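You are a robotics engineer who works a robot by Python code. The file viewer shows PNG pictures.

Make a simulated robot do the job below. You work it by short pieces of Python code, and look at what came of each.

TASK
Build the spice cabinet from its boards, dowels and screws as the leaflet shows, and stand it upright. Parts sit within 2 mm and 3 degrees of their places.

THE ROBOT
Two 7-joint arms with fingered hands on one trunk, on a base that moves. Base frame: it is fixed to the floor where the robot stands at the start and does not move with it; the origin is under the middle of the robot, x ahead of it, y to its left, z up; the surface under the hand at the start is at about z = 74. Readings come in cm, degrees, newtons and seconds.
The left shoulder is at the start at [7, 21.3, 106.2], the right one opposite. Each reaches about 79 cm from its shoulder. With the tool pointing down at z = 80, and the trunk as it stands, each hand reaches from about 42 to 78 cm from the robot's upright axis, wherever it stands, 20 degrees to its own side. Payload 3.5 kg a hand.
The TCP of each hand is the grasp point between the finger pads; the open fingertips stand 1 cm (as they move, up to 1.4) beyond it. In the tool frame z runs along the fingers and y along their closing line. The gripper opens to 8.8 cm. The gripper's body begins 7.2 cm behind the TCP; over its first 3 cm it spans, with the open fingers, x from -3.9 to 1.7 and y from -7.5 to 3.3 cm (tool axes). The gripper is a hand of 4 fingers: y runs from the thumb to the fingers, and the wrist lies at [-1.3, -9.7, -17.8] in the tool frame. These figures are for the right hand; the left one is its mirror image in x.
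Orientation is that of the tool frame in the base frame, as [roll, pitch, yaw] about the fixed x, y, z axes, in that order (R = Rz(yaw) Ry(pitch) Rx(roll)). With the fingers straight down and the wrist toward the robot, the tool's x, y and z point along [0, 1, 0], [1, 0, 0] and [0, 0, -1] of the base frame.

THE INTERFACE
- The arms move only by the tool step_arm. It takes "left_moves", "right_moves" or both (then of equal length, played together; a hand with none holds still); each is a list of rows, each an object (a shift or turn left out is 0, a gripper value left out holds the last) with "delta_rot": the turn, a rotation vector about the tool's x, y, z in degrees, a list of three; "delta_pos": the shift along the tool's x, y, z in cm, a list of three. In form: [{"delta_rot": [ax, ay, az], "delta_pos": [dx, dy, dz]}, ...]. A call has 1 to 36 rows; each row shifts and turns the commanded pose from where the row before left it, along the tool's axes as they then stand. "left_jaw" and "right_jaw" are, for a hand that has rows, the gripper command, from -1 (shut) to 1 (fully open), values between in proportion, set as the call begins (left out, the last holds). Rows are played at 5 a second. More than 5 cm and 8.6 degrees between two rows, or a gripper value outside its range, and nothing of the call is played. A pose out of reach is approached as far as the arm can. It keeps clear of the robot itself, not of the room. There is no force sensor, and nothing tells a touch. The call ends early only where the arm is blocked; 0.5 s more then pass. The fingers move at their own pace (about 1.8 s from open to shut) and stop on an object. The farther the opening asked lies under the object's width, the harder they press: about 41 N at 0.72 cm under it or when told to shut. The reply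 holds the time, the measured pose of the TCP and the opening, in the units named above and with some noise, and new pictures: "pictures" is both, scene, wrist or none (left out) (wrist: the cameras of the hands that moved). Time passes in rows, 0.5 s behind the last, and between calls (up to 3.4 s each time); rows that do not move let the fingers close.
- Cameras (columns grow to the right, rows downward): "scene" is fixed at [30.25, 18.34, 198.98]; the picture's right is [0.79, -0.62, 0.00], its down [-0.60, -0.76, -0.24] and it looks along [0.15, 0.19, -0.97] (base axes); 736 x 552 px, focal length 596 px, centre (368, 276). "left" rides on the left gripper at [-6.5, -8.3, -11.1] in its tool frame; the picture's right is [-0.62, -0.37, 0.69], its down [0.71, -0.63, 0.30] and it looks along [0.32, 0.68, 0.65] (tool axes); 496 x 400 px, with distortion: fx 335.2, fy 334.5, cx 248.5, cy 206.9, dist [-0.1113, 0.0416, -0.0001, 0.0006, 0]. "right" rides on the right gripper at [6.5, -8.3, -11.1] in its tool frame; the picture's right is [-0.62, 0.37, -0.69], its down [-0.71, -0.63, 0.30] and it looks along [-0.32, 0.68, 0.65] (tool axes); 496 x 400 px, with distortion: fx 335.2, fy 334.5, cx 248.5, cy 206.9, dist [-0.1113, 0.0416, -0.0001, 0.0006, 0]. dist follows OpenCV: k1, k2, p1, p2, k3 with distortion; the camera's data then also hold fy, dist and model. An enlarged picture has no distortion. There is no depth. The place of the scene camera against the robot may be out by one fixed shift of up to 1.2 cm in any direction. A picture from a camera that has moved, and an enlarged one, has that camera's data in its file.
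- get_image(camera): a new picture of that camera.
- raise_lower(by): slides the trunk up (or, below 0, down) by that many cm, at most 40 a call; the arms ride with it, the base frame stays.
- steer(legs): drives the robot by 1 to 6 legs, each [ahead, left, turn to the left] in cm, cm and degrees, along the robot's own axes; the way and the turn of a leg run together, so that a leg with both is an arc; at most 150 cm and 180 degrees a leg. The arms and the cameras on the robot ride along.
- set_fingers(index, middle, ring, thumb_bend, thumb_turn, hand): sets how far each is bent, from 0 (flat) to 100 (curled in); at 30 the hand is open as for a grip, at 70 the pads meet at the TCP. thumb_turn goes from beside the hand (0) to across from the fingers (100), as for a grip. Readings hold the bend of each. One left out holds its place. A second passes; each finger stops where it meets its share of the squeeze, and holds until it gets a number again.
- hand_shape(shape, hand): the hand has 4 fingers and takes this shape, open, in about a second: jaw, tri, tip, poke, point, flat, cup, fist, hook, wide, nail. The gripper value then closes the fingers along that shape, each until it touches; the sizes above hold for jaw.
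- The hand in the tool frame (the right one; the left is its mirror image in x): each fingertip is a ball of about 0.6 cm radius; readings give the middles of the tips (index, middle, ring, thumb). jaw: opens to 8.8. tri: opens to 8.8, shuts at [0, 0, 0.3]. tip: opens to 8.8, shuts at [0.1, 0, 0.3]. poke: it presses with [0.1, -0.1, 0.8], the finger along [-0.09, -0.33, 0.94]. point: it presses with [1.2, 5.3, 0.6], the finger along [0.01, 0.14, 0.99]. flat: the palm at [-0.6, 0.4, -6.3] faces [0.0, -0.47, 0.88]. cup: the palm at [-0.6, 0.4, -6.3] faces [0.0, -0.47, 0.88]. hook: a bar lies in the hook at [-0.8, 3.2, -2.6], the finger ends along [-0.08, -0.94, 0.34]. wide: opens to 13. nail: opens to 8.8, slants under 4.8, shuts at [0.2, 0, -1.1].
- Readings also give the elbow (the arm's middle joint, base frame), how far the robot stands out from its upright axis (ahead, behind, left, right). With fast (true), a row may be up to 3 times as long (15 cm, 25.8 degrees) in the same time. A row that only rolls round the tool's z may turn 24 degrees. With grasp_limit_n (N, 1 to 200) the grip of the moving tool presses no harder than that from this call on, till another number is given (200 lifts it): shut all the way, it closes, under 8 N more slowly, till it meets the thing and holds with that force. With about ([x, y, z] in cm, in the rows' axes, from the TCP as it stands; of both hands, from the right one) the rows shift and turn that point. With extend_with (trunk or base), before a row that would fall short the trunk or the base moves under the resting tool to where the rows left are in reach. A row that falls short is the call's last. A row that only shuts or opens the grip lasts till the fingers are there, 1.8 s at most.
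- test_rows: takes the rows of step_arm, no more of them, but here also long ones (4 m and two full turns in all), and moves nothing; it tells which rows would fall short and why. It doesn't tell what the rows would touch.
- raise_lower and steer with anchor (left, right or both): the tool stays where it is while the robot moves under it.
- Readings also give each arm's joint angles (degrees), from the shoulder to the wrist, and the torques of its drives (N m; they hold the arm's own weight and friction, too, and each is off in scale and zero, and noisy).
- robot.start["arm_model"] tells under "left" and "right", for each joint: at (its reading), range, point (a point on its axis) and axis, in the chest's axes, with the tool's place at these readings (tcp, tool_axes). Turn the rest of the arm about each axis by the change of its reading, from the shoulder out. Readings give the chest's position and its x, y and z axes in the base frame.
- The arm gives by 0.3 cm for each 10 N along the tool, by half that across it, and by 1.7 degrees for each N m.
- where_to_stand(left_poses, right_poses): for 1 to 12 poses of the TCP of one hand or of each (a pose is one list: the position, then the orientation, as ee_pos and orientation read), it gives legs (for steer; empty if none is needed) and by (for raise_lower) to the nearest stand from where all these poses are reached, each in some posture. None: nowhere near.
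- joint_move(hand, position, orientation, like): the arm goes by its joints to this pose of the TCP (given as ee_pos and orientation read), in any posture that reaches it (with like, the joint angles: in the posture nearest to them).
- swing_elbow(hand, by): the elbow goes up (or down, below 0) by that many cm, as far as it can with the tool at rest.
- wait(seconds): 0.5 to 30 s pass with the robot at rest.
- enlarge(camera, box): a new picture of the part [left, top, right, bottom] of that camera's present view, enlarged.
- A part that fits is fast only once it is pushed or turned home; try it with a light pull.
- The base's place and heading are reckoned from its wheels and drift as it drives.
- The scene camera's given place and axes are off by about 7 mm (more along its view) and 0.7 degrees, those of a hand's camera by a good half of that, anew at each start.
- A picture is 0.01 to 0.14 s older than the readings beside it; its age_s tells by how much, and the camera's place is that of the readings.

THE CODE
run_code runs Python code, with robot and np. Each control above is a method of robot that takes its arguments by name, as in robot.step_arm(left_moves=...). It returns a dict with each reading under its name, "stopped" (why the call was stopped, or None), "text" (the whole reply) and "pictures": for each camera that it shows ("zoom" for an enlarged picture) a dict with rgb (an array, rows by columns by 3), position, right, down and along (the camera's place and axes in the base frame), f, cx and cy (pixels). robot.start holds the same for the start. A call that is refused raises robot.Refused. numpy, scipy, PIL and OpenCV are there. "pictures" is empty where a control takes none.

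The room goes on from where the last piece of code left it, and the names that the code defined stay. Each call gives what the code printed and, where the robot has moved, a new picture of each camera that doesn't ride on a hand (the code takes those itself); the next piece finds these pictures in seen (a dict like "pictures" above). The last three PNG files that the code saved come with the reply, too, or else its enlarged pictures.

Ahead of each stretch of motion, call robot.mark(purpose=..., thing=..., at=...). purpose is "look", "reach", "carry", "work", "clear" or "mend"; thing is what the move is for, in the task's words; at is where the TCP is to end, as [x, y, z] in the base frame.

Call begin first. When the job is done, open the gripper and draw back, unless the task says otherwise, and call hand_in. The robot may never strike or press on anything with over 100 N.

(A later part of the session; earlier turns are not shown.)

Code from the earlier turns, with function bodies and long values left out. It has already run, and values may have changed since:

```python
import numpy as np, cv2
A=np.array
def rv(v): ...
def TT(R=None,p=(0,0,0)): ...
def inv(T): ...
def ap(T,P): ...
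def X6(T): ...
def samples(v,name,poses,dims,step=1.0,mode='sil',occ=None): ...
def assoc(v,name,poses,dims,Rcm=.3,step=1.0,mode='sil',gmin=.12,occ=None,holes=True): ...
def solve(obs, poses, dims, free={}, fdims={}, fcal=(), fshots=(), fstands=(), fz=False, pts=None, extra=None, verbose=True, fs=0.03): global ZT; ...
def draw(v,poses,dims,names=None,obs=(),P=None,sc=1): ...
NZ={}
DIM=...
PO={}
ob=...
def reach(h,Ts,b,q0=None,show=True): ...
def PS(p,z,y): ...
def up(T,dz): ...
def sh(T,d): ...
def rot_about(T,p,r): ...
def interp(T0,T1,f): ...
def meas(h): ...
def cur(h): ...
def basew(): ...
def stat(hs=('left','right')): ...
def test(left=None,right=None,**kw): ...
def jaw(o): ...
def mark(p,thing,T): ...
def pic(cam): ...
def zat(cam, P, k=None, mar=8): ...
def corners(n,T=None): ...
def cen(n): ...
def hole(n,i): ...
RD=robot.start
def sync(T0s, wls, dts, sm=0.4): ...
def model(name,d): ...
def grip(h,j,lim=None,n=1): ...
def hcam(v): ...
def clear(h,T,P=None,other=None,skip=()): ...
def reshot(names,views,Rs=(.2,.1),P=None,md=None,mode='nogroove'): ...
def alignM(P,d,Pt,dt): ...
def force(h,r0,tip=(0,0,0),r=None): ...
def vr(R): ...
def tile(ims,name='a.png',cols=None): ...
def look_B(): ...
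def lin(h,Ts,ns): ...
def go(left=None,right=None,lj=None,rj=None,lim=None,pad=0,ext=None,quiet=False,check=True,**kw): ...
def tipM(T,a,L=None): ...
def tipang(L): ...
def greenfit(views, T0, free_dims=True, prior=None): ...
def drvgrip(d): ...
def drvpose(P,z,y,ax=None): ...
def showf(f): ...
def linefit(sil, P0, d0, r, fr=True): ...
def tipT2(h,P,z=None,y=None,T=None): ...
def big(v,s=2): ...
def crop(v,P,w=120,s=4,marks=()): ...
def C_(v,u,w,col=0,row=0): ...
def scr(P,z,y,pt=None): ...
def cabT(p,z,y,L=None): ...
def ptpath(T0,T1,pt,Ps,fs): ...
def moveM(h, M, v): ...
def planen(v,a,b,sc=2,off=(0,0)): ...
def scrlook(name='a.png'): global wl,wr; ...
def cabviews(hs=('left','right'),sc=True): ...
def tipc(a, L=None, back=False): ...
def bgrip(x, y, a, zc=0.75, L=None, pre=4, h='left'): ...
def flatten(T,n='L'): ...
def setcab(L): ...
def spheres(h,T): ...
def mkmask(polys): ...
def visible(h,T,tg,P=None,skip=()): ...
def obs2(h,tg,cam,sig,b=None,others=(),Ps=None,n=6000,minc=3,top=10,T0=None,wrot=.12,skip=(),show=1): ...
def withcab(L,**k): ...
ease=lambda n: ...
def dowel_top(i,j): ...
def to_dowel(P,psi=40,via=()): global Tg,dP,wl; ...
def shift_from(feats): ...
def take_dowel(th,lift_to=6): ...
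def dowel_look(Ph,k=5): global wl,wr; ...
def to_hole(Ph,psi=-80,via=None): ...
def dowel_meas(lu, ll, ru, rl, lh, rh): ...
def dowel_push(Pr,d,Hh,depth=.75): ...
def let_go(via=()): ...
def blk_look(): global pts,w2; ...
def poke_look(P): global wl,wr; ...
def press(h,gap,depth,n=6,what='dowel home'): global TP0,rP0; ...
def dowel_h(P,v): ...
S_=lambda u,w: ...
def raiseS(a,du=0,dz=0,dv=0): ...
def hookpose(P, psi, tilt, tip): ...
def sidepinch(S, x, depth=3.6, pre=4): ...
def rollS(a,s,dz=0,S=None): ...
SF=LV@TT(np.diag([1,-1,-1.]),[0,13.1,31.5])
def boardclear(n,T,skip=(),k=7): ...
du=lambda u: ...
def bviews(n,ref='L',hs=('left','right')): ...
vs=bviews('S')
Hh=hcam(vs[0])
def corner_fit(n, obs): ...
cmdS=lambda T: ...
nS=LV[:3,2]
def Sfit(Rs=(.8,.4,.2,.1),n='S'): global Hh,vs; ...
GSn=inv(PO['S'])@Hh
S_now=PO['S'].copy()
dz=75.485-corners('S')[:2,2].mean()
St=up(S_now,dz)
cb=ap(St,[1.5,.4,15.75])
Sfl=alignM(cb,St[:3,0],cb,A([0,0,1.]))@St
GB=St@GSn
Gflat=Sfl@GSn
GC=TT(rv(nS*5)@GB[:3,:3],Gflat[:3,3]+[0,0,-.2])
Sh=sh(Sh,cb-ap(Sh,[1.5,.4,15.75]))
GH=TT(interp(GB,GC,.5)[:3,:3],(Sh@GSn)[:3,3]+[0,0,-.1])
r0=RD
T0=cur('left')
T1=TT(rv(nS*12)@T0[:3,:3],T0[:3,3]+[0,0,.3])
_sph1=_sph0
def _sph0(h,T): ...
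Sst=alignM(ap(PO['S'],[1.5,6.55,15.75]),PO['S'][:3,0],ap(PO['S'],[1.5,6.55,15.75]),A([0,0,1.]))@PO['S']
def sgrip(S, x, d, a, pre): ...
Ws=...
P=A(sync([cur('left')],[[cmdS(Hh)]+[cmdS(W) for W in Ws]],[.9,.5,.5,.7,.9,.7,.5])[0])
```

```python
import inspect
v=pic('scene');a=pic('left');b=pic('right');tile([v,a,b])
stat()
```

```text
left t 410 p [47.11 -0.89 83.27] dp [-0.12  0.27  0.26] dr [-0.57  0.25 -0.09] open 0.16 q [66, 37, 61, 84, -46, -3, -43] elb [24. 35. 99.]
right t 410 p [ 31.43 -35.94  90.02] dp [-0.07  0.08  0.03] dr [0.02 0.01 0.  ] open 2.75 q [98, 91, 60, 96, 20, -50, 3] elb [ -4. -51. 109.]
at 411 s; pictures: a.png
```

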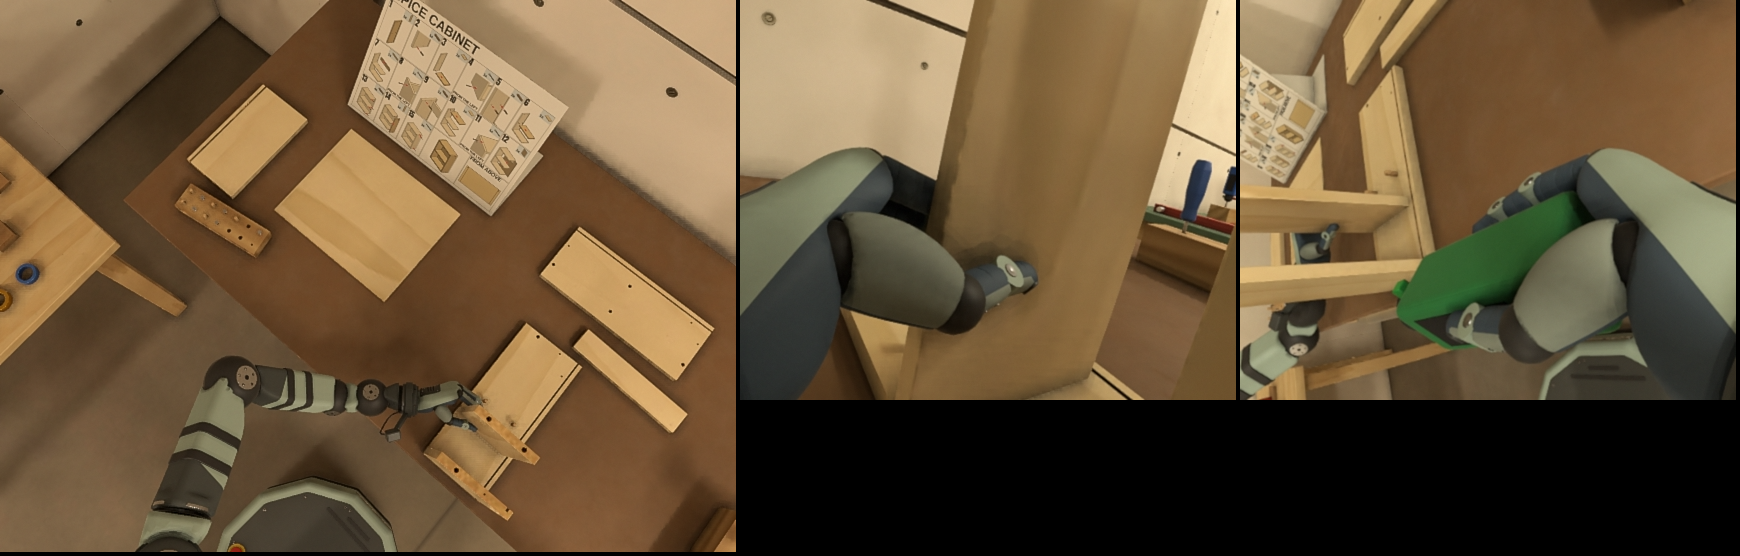

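```python
mark('mend','shelf (grip it anew from the top)',P[-1])
go(left=P,lj=jaw(3.0))
Sfit()
print(X6(inv(SF)@PO['S']).round(2));print('hand in S',ap(inv(PO['S']),Hh[:3,3]).round(2),(inv(PO['S'])@Hh)[:3,:3].round(2))
print(ap(inv(PO['S'])@Hh,A(RD['left_fingertips'])).round(2))
```

```text
left t 417 p [47.37 -3.79 96.7 ] dp [-0.07  0.22  0.12] dr [-0.02  0.24  0.05] open 2.88 q [126, 3, 60, 88, 59, 0, -6] elb [ 24.  19. 127.]
edges 737 med 0.009 p90 0.025 | pts 3 med 0.009 max 0.021
edges 374 med 0.020 p90 0.092 | pts 1 med 0.003 max 0.007
[ 0.04 -0.44  5.4  -2.83 -0.03  0.07]
hand in S [22.82  6.55 15.72] [[ 0.01 -0.   -1.  ]
 [ 1.   -0.06  0.01]
 [-0.06 -1.    0.  ]]
[[22.53  5.99 13.63]
 [22.49  7.32 13.56]
 [22.88  8.72 13.51]
 [22.53  6.64 17.97]]
at 417 s; pictures: scene, a.png
```

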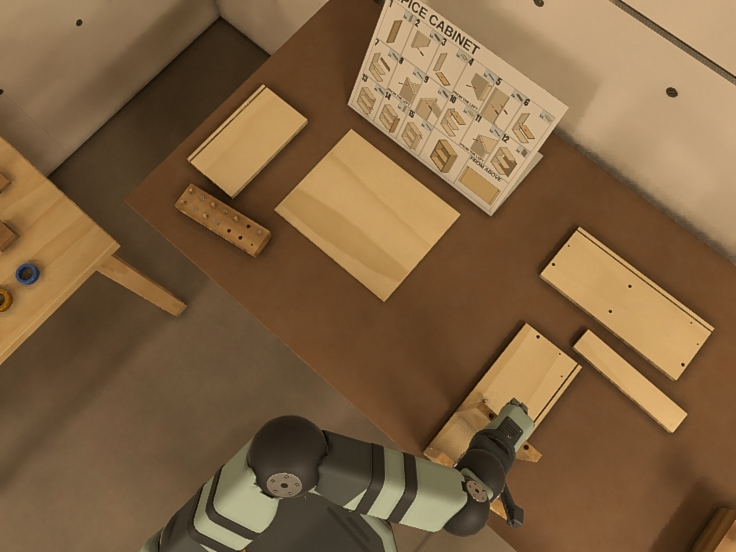

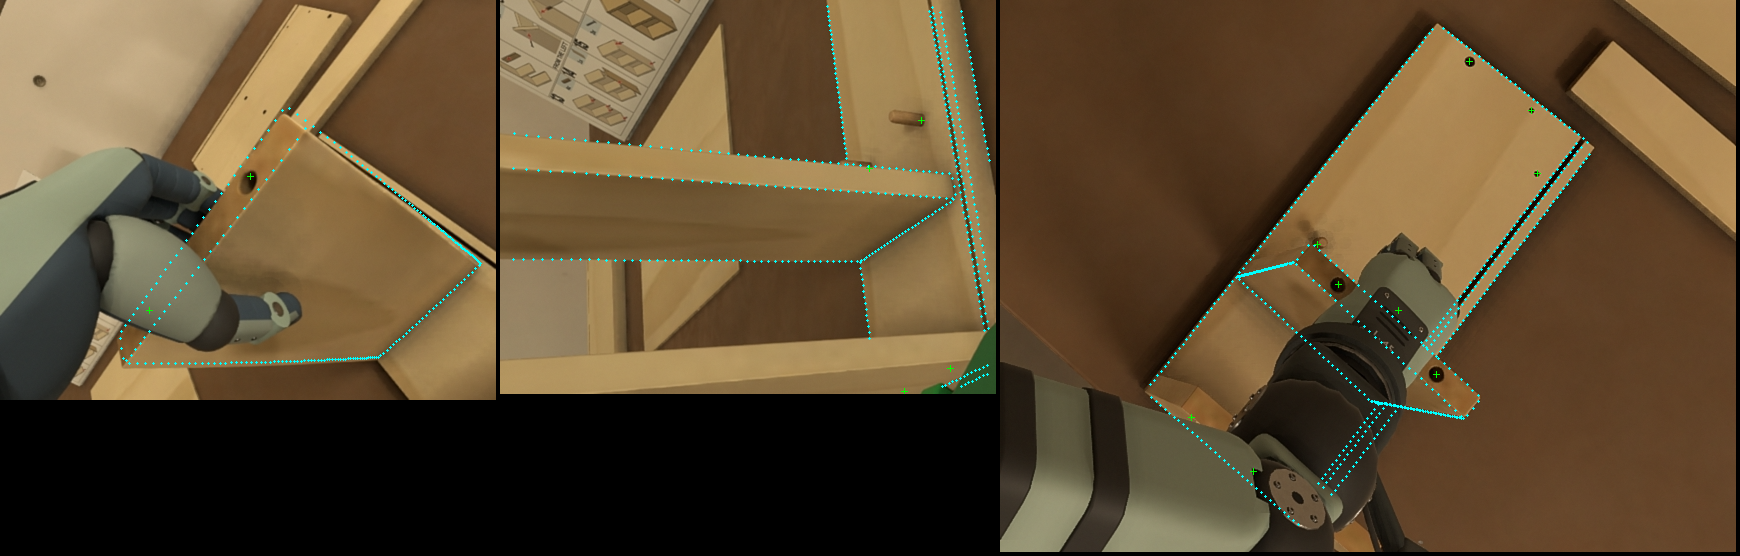

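```python
mark('reach','shelf',cur('left'))
grip('left',-1,200,n=7)
S0=PO['S'].copy()
St=up(SF,2.7)
T0=cur('left');T2=cmdS(St)
mark('carry','shelf',cmdS(SF))
W=[up(T0,1.5),up(interp(T0,T2,.15),2.5),up(interp(T0,T2,.6),1.3),T2]
go(left=lin('left',W,[2,2,3,4]))
PO['S']=St.copy()
Sfit()
print(X6(inv(SF)@PO['S']).round(2));print('hand in S',ap(inv(PO['S']),Hh[:3,3]).round(2),(inv(PO['S'])@Hh)[:3,:3].round(2))
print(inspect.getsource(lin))
```

```text
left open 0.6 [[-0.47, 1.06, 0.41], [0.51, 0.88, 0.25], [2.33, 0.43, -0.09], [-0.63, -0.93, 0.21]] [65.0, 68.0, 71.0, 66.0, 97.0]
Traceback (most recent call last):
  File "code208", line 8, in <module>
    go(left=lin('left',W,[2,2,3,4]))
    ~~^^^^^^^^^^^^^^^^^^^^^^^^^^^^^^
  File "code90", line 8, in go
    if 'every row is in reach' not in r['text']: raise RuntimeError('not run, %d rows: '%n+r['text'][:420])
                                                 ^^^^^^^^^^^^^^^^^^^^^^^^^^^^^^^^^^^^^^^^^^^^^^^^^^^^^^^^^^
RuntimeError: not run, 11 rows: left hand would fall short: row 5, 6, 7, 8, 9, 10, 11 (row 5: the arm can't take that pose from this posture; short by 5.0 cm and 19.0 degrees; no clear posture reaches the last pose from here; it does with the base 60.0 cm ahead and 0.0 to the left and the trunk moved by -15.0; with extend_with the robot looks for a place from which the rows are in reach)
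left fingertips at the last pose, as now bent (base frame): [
at 419 s; pictures: scene
```

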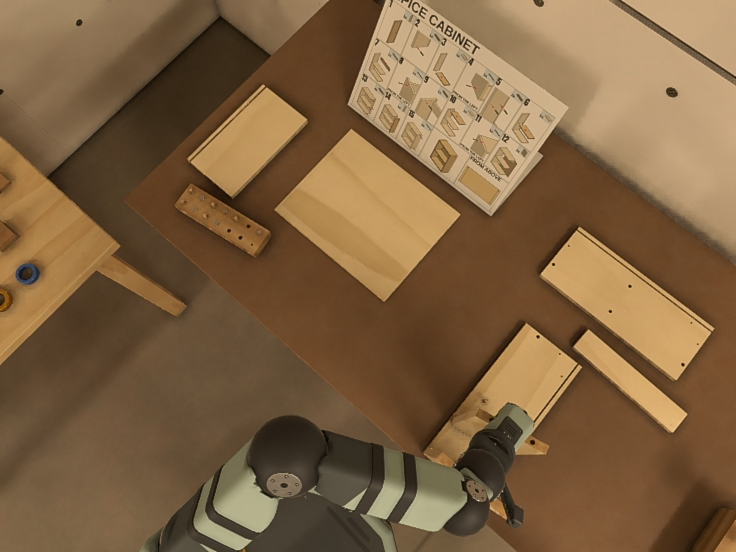

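```python
PO['S']=rot_about(S0,cen('S'),[0,0,8])
Sfit(Rs=(1.2,.8,.4,.2,.1))
print(X6(inv(SF)@PO['S']).round(2));print('hand in S',ap(inv(PO['S']),Hh[:3,3]).round(2),(inv(PO['S'])@Hh)[:3,:3].round(2))
```

```text
edges 706 med 0.008 p90 0.025 | pts 3 med 0.010 max 0.022
edges 407 med 0.014 p90 0.064 | pts 1 med 0.040 max 0.044
[-0.59  3.86  5.11 12.82  2.91 -0.64]
hand in S [22.59  6.86 15.73] [[ 0.01  0.05 -1.  ]
 [ 0.95 -0.32 -0.01]
 [-0.32 -0.94 -0.05]]
at 419 s; pictures: a.png
```

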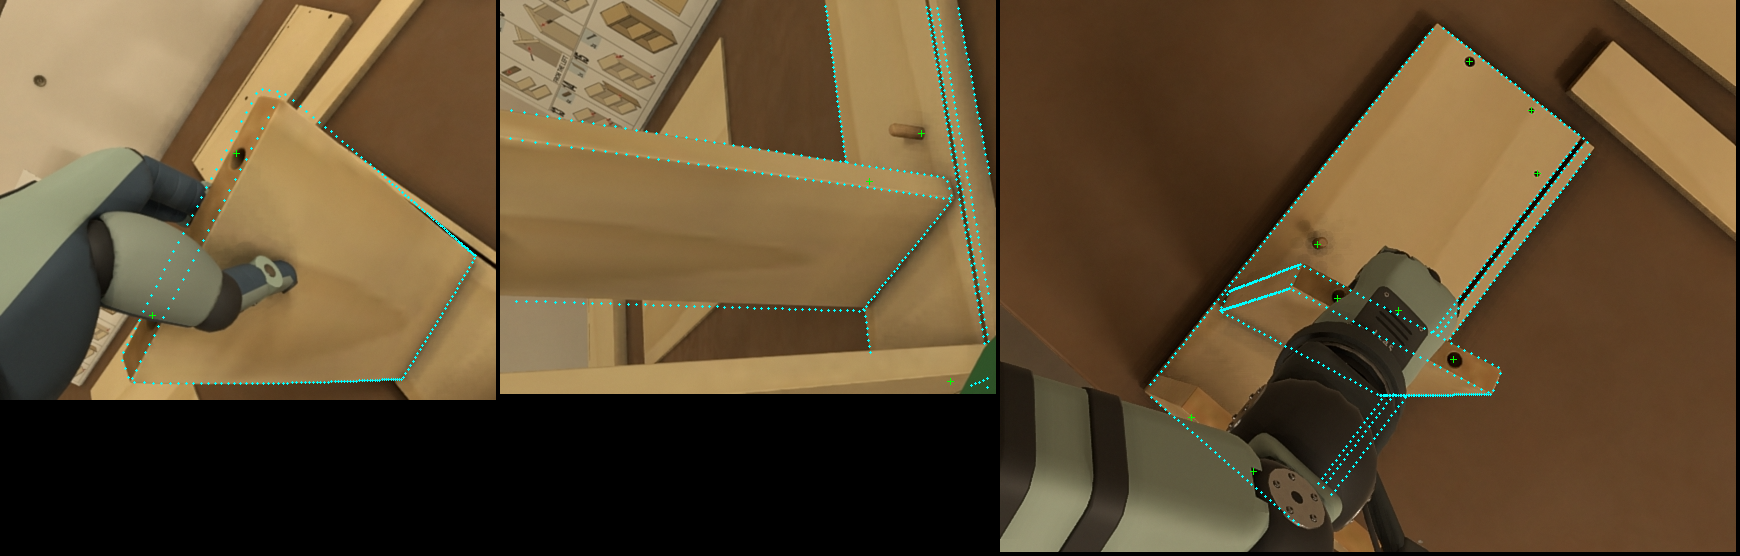

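```python
def toS(St,n='S'): return cmdS(St@inv(PO[n])@Hh)
St=up(SF,2.8)
T0=cur('left');T2=toS(St)
print(T2[:3,3],T0[:3,3])
mark('carry','shelf',toS(SF))
W=[up(T0,1.2),up(interp(T0,T2,.2),2.4),up(interp(T0,T2,.6),1.2),T2]
go(left=lin('left',W,[2,2,3,4]))
PO['S']=St.copy()
Sfit(Rs=(1.2,.8,.4,.2,.1))
def Srep(n='S',SF_=None):
    SF_=SF if SF_ is None else SF_
    print('pose',X6(inv(SF_)@PO[n]).round(2));print('hand in S',ap(inv(PO[n]),Hh[:3,3]).round(2),vr((inv(PO[n])@Hh)[:3,:3]).round(2))
    for i,hh in enumerate(model(n,DIM)['holes']):
        if hh[0][0]<5: print(i,(ap(PO[n],hh[0])-ap(SF_,hh[0])).round(2))
Srep()
```

```text
[52.49491855 -4.03511263 99.11794169] [47.4494324  -4.00150055 96.58368119]
left t 422 p [52.51 -3.79 99.3 ] dp [0.01 0.24 0.18] dr [ 0.31 -0.15  0.05] open 0.44 q [125, 6, 58, 79, 49, -4, -26] elb [ 25.  20. 126.]
edges 582 med 0.007 p90 0.024 | pts 5 med 0.010 max 0.023
edges 334 med 0.022 p90 0.105 | pts 2 med 0.012 max 0.054
pose [ 2.69 -2.15  0.59 -8.11 -0.7   0.15]
hand in S [22.78  6.79 15.97] [-79.55 -65.16  75.56]
0 [-0.02  0.05  2.49]
1 [ 0.98 -0.01  2.48]
at 422 s; pictures: scene, a.png
```

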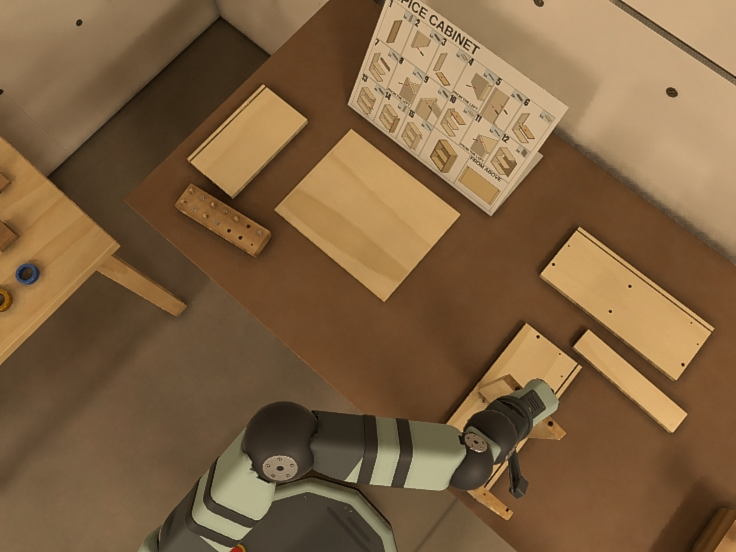

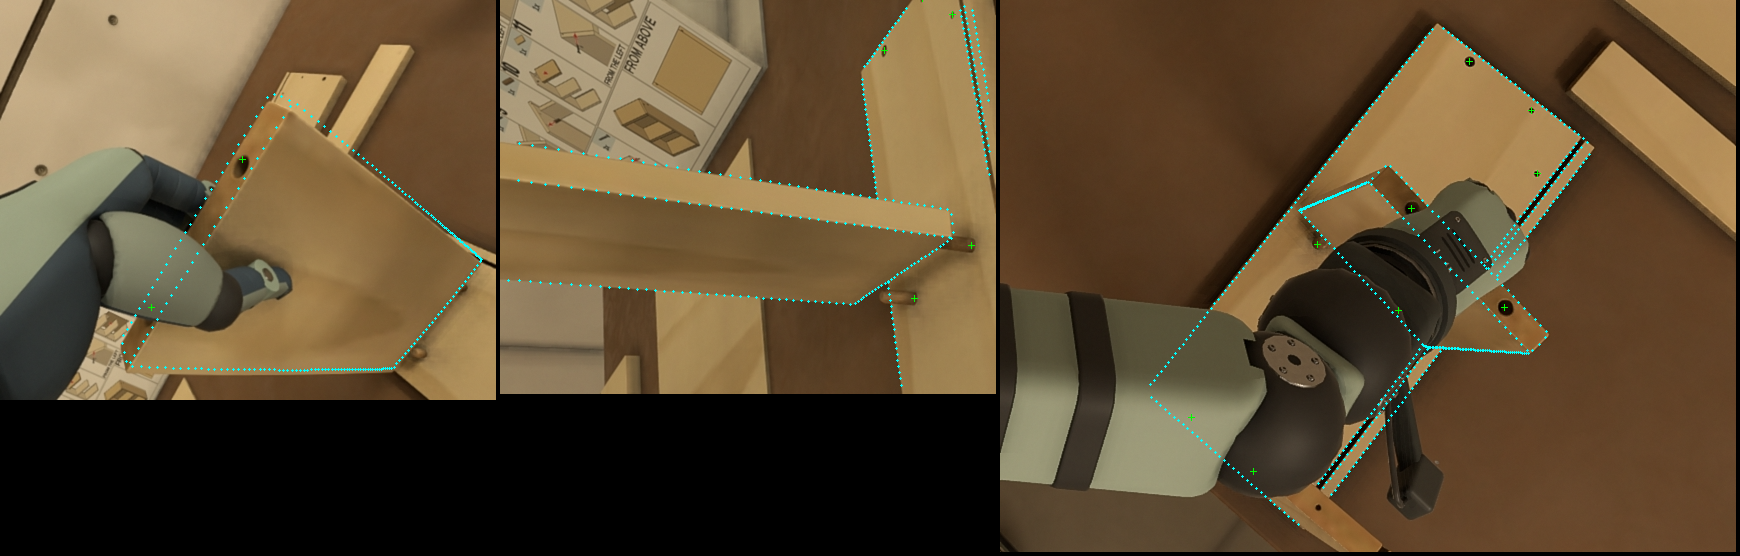

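```python
Sfit(Rs=(.3,.2,.1));Srep();print(RD['left_fingertips'])
St=up(SF,2.45)
T2=toS(St)
go(left=lin('left',[T2],[4]))
PO['S']=St.copy()
Sfit(Rs=(.6,.4,.2,.1));Srep();print(RD['left_fingertips'])
Pd=A([hole('L',2),hole('L',3)])
wl=zat('left',np.vstack([Pd,Pd+[0,0,3]]),mar=20);wr=zat('right',np.vstack([Pd,Pd+[0,0,3]]),mar=20)
tile([big(draw(wl,PO,DIM,['S'])),big(draw(wr,PO,DIM,['S']))],'b.png')
```

```text
edges 594 med 0.007 p90 0.024 | pts 5 med 0.010 max 0.025
edges 333 med 0.022 p90 0.103 | pts 2 med 0.007 max 0.055
pose [ 2.72 -2.15  0.59 -8.11 -0.69  0.18]
hand in S [22.76  6.79 15.97] [-79.57 -65.15  75.55]
0 [-0.03  0.04  2.52]
1 [ 0.97 -0.02  2.5 ]
[[-0.47, 1.06, 0.41], [0.85, 0.94, 0.25], [2.28, 0.65, 0.02], [-0.17, -1.05, 0.19]]
left t 423 p [52.07 -3.99 99.05] dp [-0.17  0.17 -0.01] dr [0.33 0.07 0.06] open 0.44 q [125, 2, 58, 76, 55, -4, -19] elb [ 25.  18. 126.]
edges 592 med 0.008 p90 0.023 | pts 5 med 0.007 max 0.020
edges 355 med 0.019 p90 0.075 | pts 1 med 0.003 max 0.007
pose [2.31 0.04 0.4  0.47 0.65 0.11]
hand in S [22.75  6.71 15.75] [-80.3  -64.94  75.63]
0 [-0.41 -0.09  2.49]
1 [-0.47 -0.09  2.47]
[[-0.62, 1.14, 0.43], [0.85, 0.94, 0.25], [2.31, 0.6, 0.0], [-0.21, -0.98, 0.23]]
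at 423 s; pictures: scene, a.png, b.png
```

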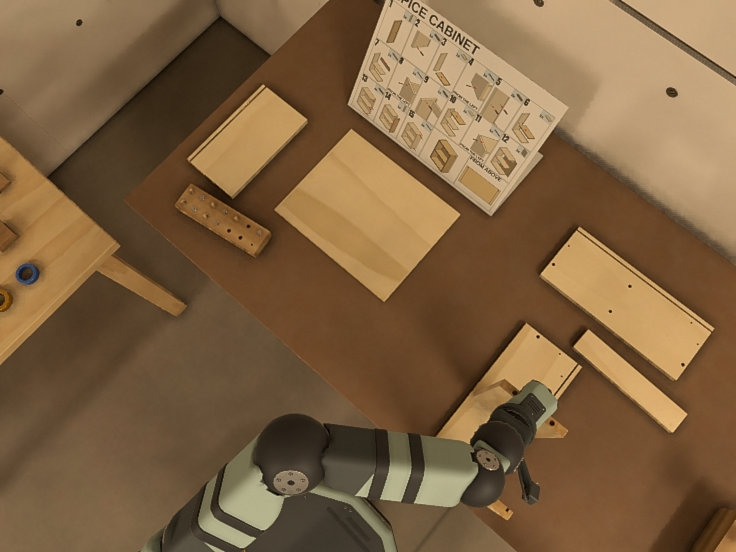

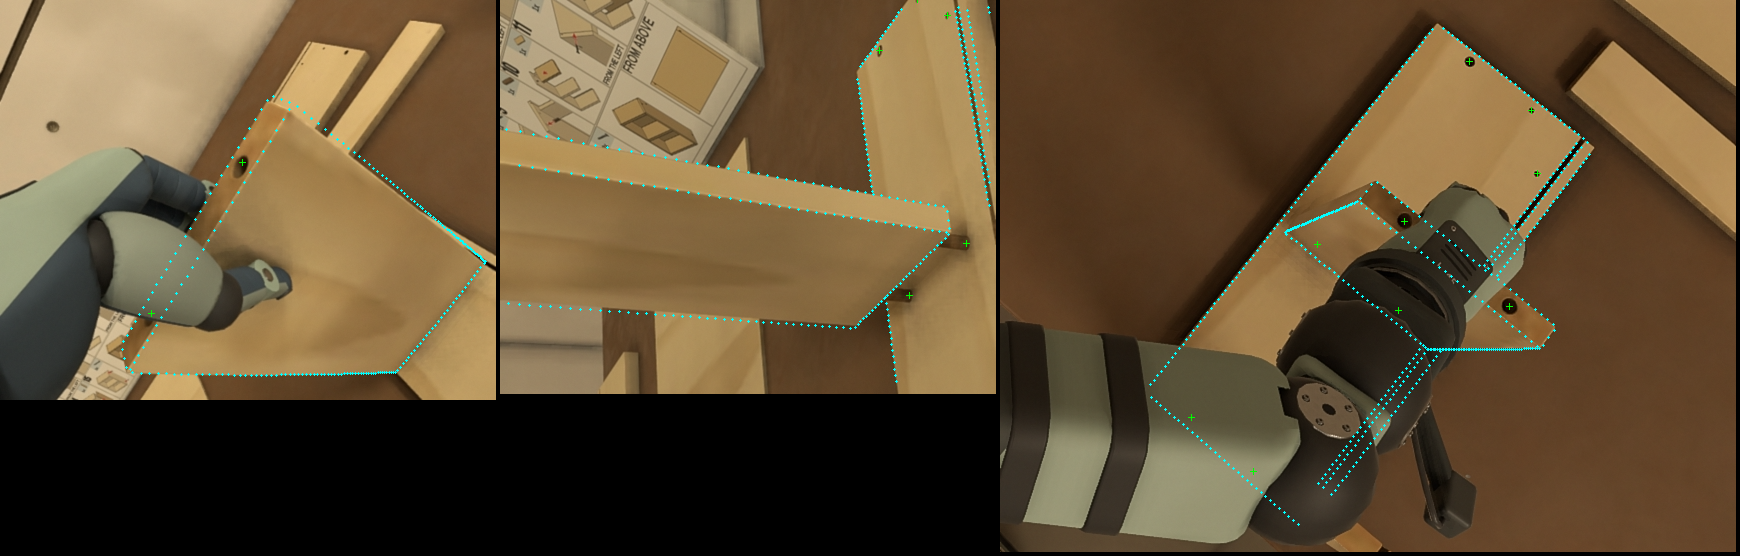

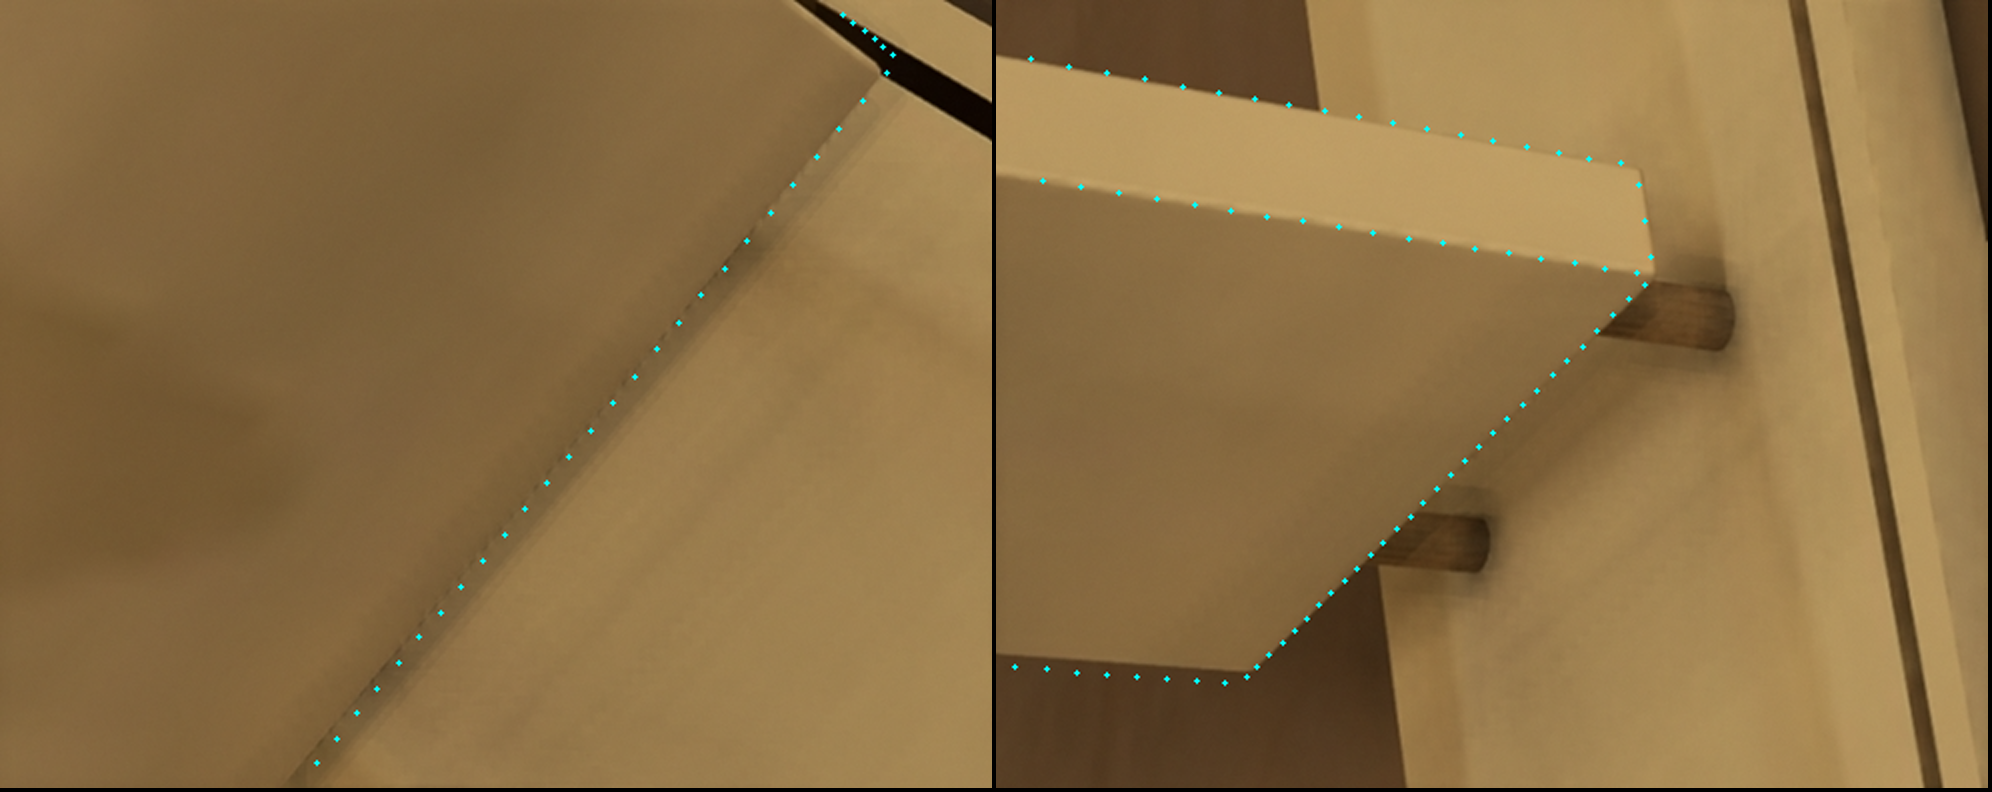

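```python
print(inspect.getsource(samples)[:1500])
vs=bviews('S');vs+=[zat('right',np.vstack([Pd,Pd+[0,0,3]]),mar=20)]
reshot(['L','B'],[v for v in vs if v['cam']=='right'],mode='sil')
d0=dict(DIM);P0=dict(PO)
for Rc in(.4,.3,.2,.1):
    ob=sum([assoc(v,n,PO,DIM,Rc,mode='sil',step=.4) for n in('S',) for v in vs],[])+sum([assoc(v,n,PO,DIM,.15,mode='sil',step=.6) for n in('L','B') for v in vs[:4]],[])
    solve(ob,PO,DIM,{'S':'6'},fdims={'s0':.3,'s1':.3},fshots=[vs[0]['shot']],fs=max(Rc/5,.025),verbose=Rc==.1)
print(DIM['s0'],DIM['s1'],NZ[vs[0]['shot']].round(2));Hh=hcam(vs[0]);Srep()
tile([draw(v,PO,DIM,['S'],ob) for v in vs[:4]]+[draw(v,PO,DIM,['S'],ob) for v in vs[-3:]],'a.png',4)
```

```text
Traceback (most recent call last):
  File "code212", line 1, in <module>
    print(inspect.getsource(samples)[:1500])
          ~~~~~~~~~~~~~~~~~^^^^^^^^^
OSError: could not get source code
at 423 s; pictures: none, as the robot has not moved
```

```python
vs=bviews('S');vs+=[zat('right',np.vstack([Pd,Pd+[0,0,3]]),mar=20)]
reshot(['L','B'],[v for v in vs if v['cam']=='right'],mode='sil')
d0=dict(DIM);P0=dict(PO)
for Rc in(.4,.3,.2,.1):
    ob=sum([assoc(v,n,PO,DIM,Rc,mode='sil',step=.4) for n in('S',) for v in vs],[])+sum([assoc(v,n,PO,DIM,.15,mode='sil',step=.6) for n in('L','B') for v in vs[:4]],[])
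    solve(ob,PO,DIM,{'S':'6'},fdims={'s0':.3,'s1':.3},fshots=[vs[0]['shot']],fs=max(Rc/5,.025),verbose=Rc==.1)
print(DIM['s0'],DIM['s1'],NZ[vs[0]['shot']].round(2));Hh=hcam(vs[0]);Srep()
tile([draw(v,PO,DIM,['S'],ob) for v in vs[:4]]+[draw(v,PO,DIM,['S'],ob) for v in vs[-3:]],'a.png',4)
```

```text
edges 681 med 0.009 p90 0.023 | pts 5 med 0.007 max 0.023
edges 716 med 0.013 p90 0.057 | pts 2 med 0.002 max 0.055
0.507979399459791 12.668427531257784 [-0.14  0.06  0.12 -0.06 -0.1   0.01]
pose [ 2.25 -0.16  0.37  0.01  0.59  0.19]
hand in S [22.72  6.61 15.77] [-79.94 -65.18  75.34]
0 [-0.35 -0.16  2.4 ]
1 [-0.35 -0.16  2.37]
at 423 s; pictures: a.png
```

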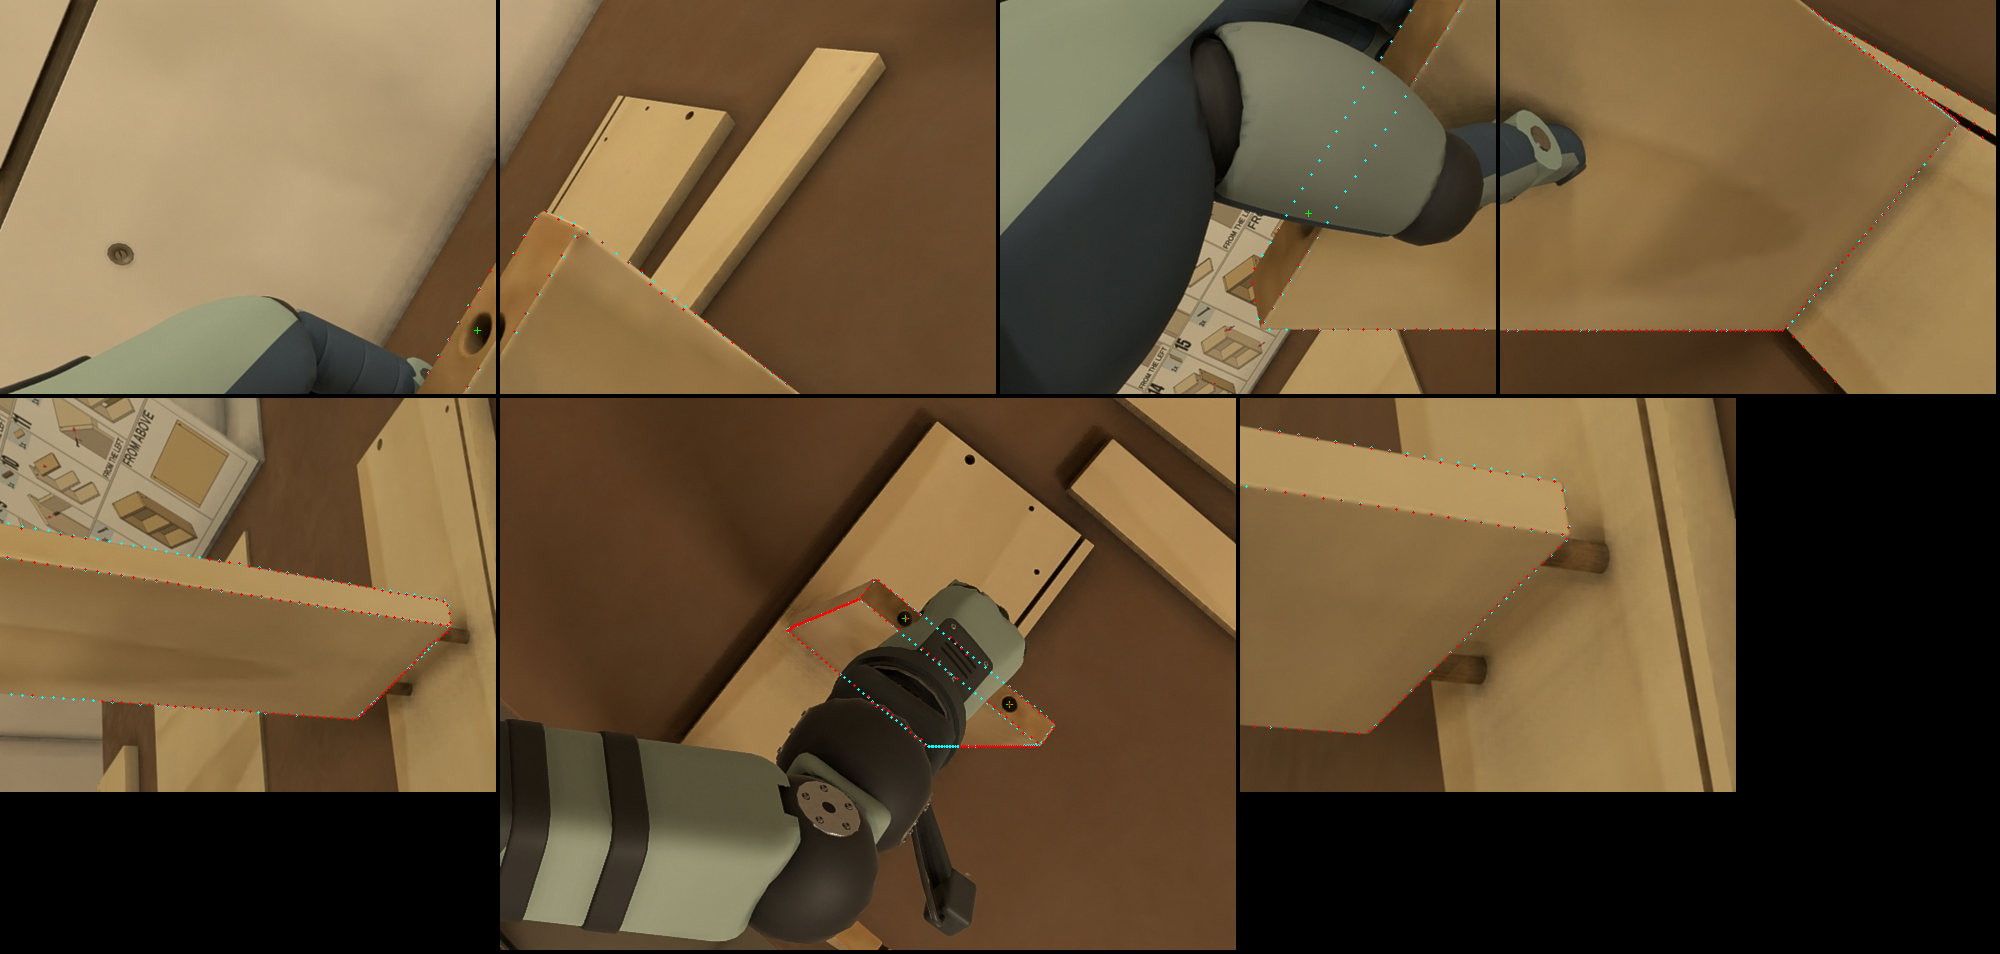

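```python
DIM['s0']=.47;DIM['s1']=12.63;PO['S']=PO['S']@TT(None,[0,.04,0])
def Sfit2(n='S',Rs=(.4,.2,.1),refs=('L','B'),extra=None):
    global vs,Hh,ob
    vs=bviews(n)
    if extra is not None: vs+=[zat('right',extra,mar=20)]
    reshot(list(refs),[v for v in vs if v['cam']=='right'],mode='sil')
    for Rc in Rs:
        ob=sum([assoc(v,n,PO,DIM,Rc,mode='sil',step=.4) for v in vs],[])+sum([assoc(v,k,PO,DIM,.15,mode='sil',step=.6) for k in refs for v in vs[:4]],[])
        solve(ob,PO,DIM,{n:'6'},fshots=[vs[0]['shot']],fs=max(Rc/5,.025),verbose=Rc==Rs[-1])
    Hh=hcam(vs[0]);tile([draw(pic('left'),PO,DIM,[n])]+[draw(v,PO,DIM,[n],ob) for v in vs[-3:]],'a.png',4)
St=up(SF,2.2)
T2=toS(St)
go(left=lin('left',[T2],[3]))
PO['S']=St.copy()
Sfit2(extra=np.vstack([Pd,Pd+[0,0,3]]));Srep()
```

```text
left t 424 p [52.22 -3.8  99.  ] dp [-0.15  0.31  0.12] dr [ 0.11 -0.05 -0.14] open 0.4 q [125, 2, 58, 77, 55, -3, -18] elb [ 25.  18. 126.]
edges 686 med 0.009 p90 0.023 | pts 5 med 0.009 max 0.024
edges 762 med 0.012 p90 0.052 | pts 1 med 0.018 max 0.023
picture scaled by 0.8929
pose [ 2.22  0.42 -0.13  0.75 -0.12 -0.5 ]
hand in S [22.67  6.51 15.77] [-80.05 -65.37  76.33]
0 [0.09 0.2  2.21]
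1 [-0.    0.2   2.27]
at 424 s; pictures: scene, a.png
```

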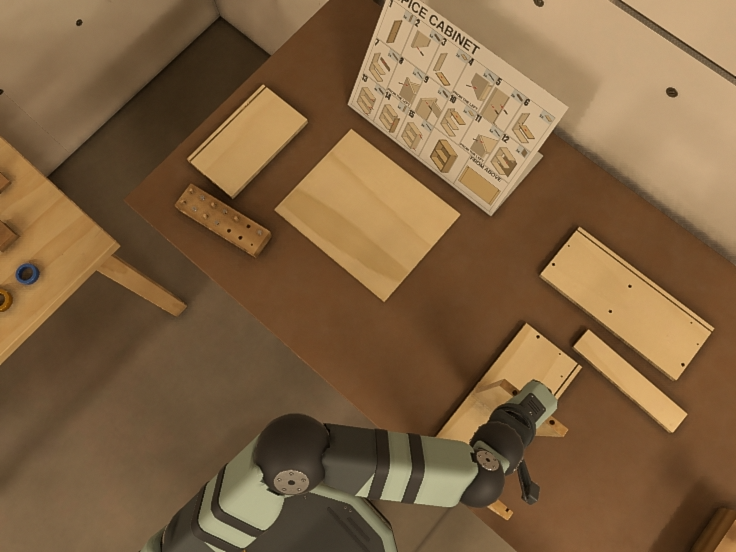

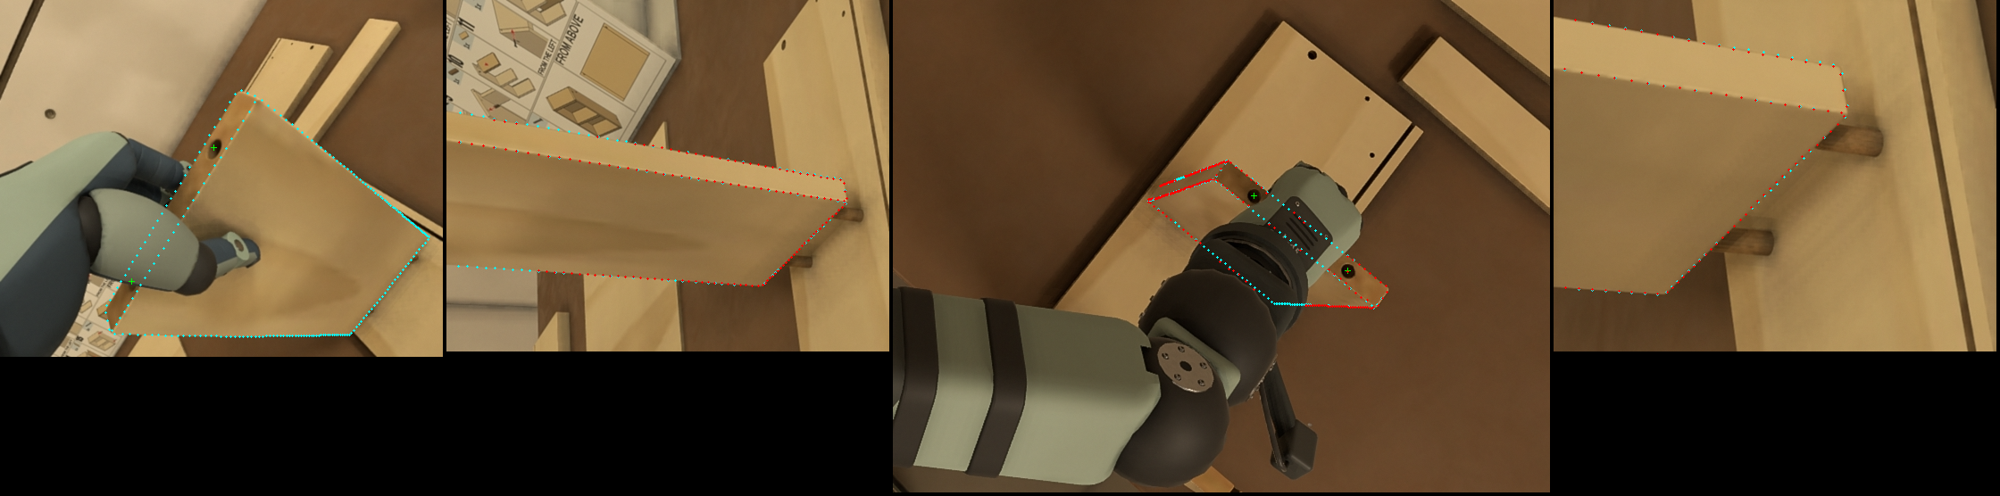

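```python
Sa=PO['S'].copy()
Sfit2(Rs=(.2,.1),extra=np.vstack([Pd,Pd+[0,0,3]]));Srep()
PO['S']=interp(Sa,PO['S'],.5)
St=interp(PO['S'],up(SF,2.2),.8)
T1=toS(St);r0=RD;m0=meas('left')
mark('work','shelf onto its dowels',up(T1,-1.2))
go(left=lin('left',[T1,up(T1,-.6),up(T1,-1.2)],[2,4,3]))
print('F',force('left',r0),(meas('left')[:3,3]-m0[:3,3]).round(2),RD['left_fingertips'])
PO['S']=up(St,-.8)
Sfit2(Rs=(.8,.4,.2,.1),extra=np.vstack([Pd,Pd+[0,0,3]]));Srep()
```

```text
edges 682 med 0.009 p90 0.023 | pts 5 med 0.009 max 0.024
edges 767 med 0.012 p90 0.052 | pts 1 med 0.019 max 0.023
picture scaled by 0.8929
pose [ 2.22  0.42 -0.13  0.75 -0.12 -0.5 ]
hand in S [22.67  6.51 15.77] [-80.05 -65.37  76.32]
0 [0.09 0.2  2.21]
1 [-0.    0.2   2.27]
left t 426 p [52.29 -3.93 98.3 ] dp [-0.08  0.19  0.65] dr [ 0.22 -0.09 -0.04] open 0.42 q [124, 3, 58, 78, 53, -2, -19] elb [ 25.  18. 125.]
F [  0.7  -0.5 -11.5] [ 0.07 -0.12 -0.7 ] [[-0.51, 1.1, 0.41], [1.17, 0.9, 0.17], [2.31, 0.6, 0.0], [-0.21, -0.98, 0.23]]
edges 710 med 0.008 p90 0.023 | pts 5 med 0.010 max 0.019
edges 740 med 0.011 p90 0.054 | pts 2 med 0.012 max 0.032
picture scaled by 0.8929
pose [ 1.66  0.   -0.   -0.08 -0.12 -0.04]
hand in S [22.62  6.51 15.76] [-80.04 -65.44  76.14]
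0 [0.   0.03 1.63]
1 [0.01 0.03 1.63]
at 426 s; pictures: scene, a.png
```

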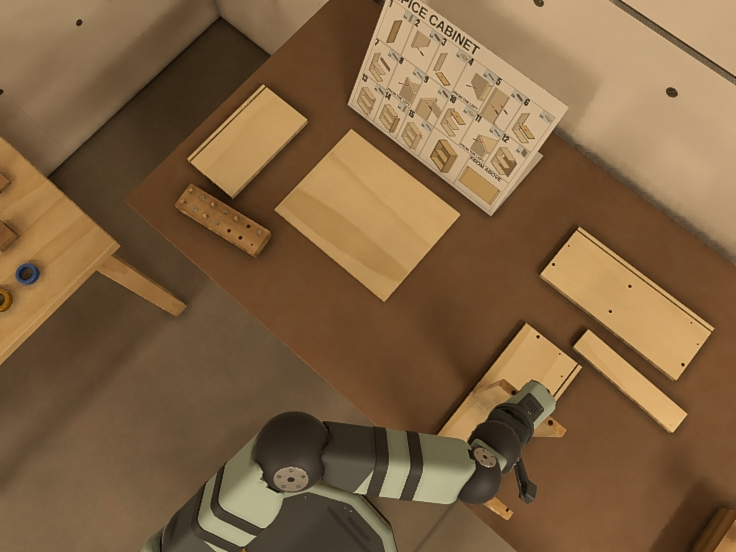

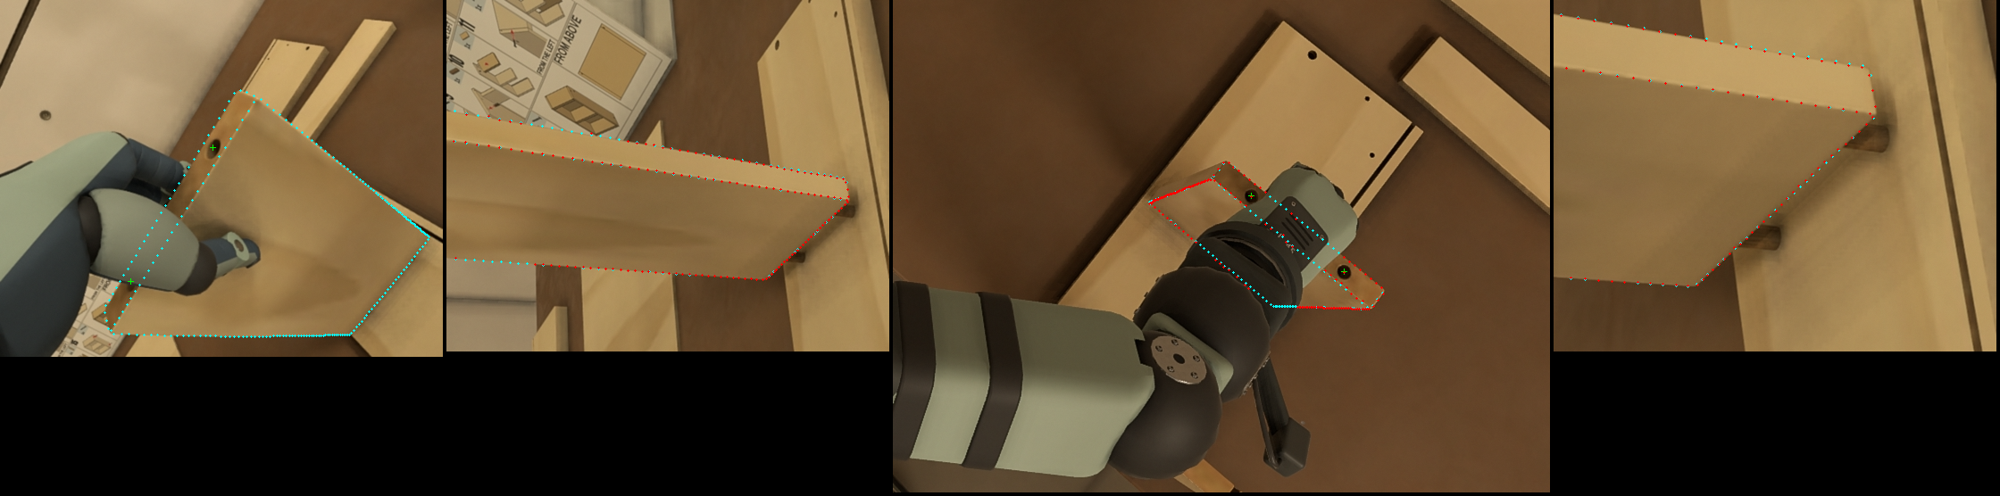

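```python
mark('work','press shelf onto its dowels',up(cur('left'),-2.4))
go(left=lin('left',[up(cur('left'),-2.4)],[7]),pad=1)
print('F',force('left',r0),(meas('left')[:3,3]-m0[:3,3]).round(2),RD['left_fingertips'])
PO['S']=up(PO['S'],-.6)
Sfit2(Rs=(.8,.4,.2,.1),extra=np.vstack([Pd,Pd+[0,0,3]]));Srep()
```

```text
left t 428 p [52.31 -3.87 96.98] dp [-0.06  0.25  1.73] dr [-0.23 -0.82 -0.45] open 0.57 q [123, 3, 57, 78, 52, 0, -18] elb [ 26.  19. 125.]
F [  1.5  -1.2 -29.2] [ 0.09 -0.07 -2.02] [[-0.47, 1.13, 0.33], [1.09, 0.79, 0.12], [2.31, 0.6, 0.0], [-0.55, -1.01, 0.16]]
edges 480 med 0.019 p90 0.145 | pts 0 med 0.000 max 0.000
edges 735 med 0.017 p90 0.066 | pts 2 med 0.020 max 0.085
picture scaled by 0.8929
pose [ 1.32  0.03  0.13 -0.2   0.11 -0.19]
hand in S [21.92  6.58 15.76] [-80.69 -66.41  76.19]
0 [-0.11  0.08  1.36]
1 [-0.09  0.08  1.38]
at 428 s; pictures: scene, a.png
```

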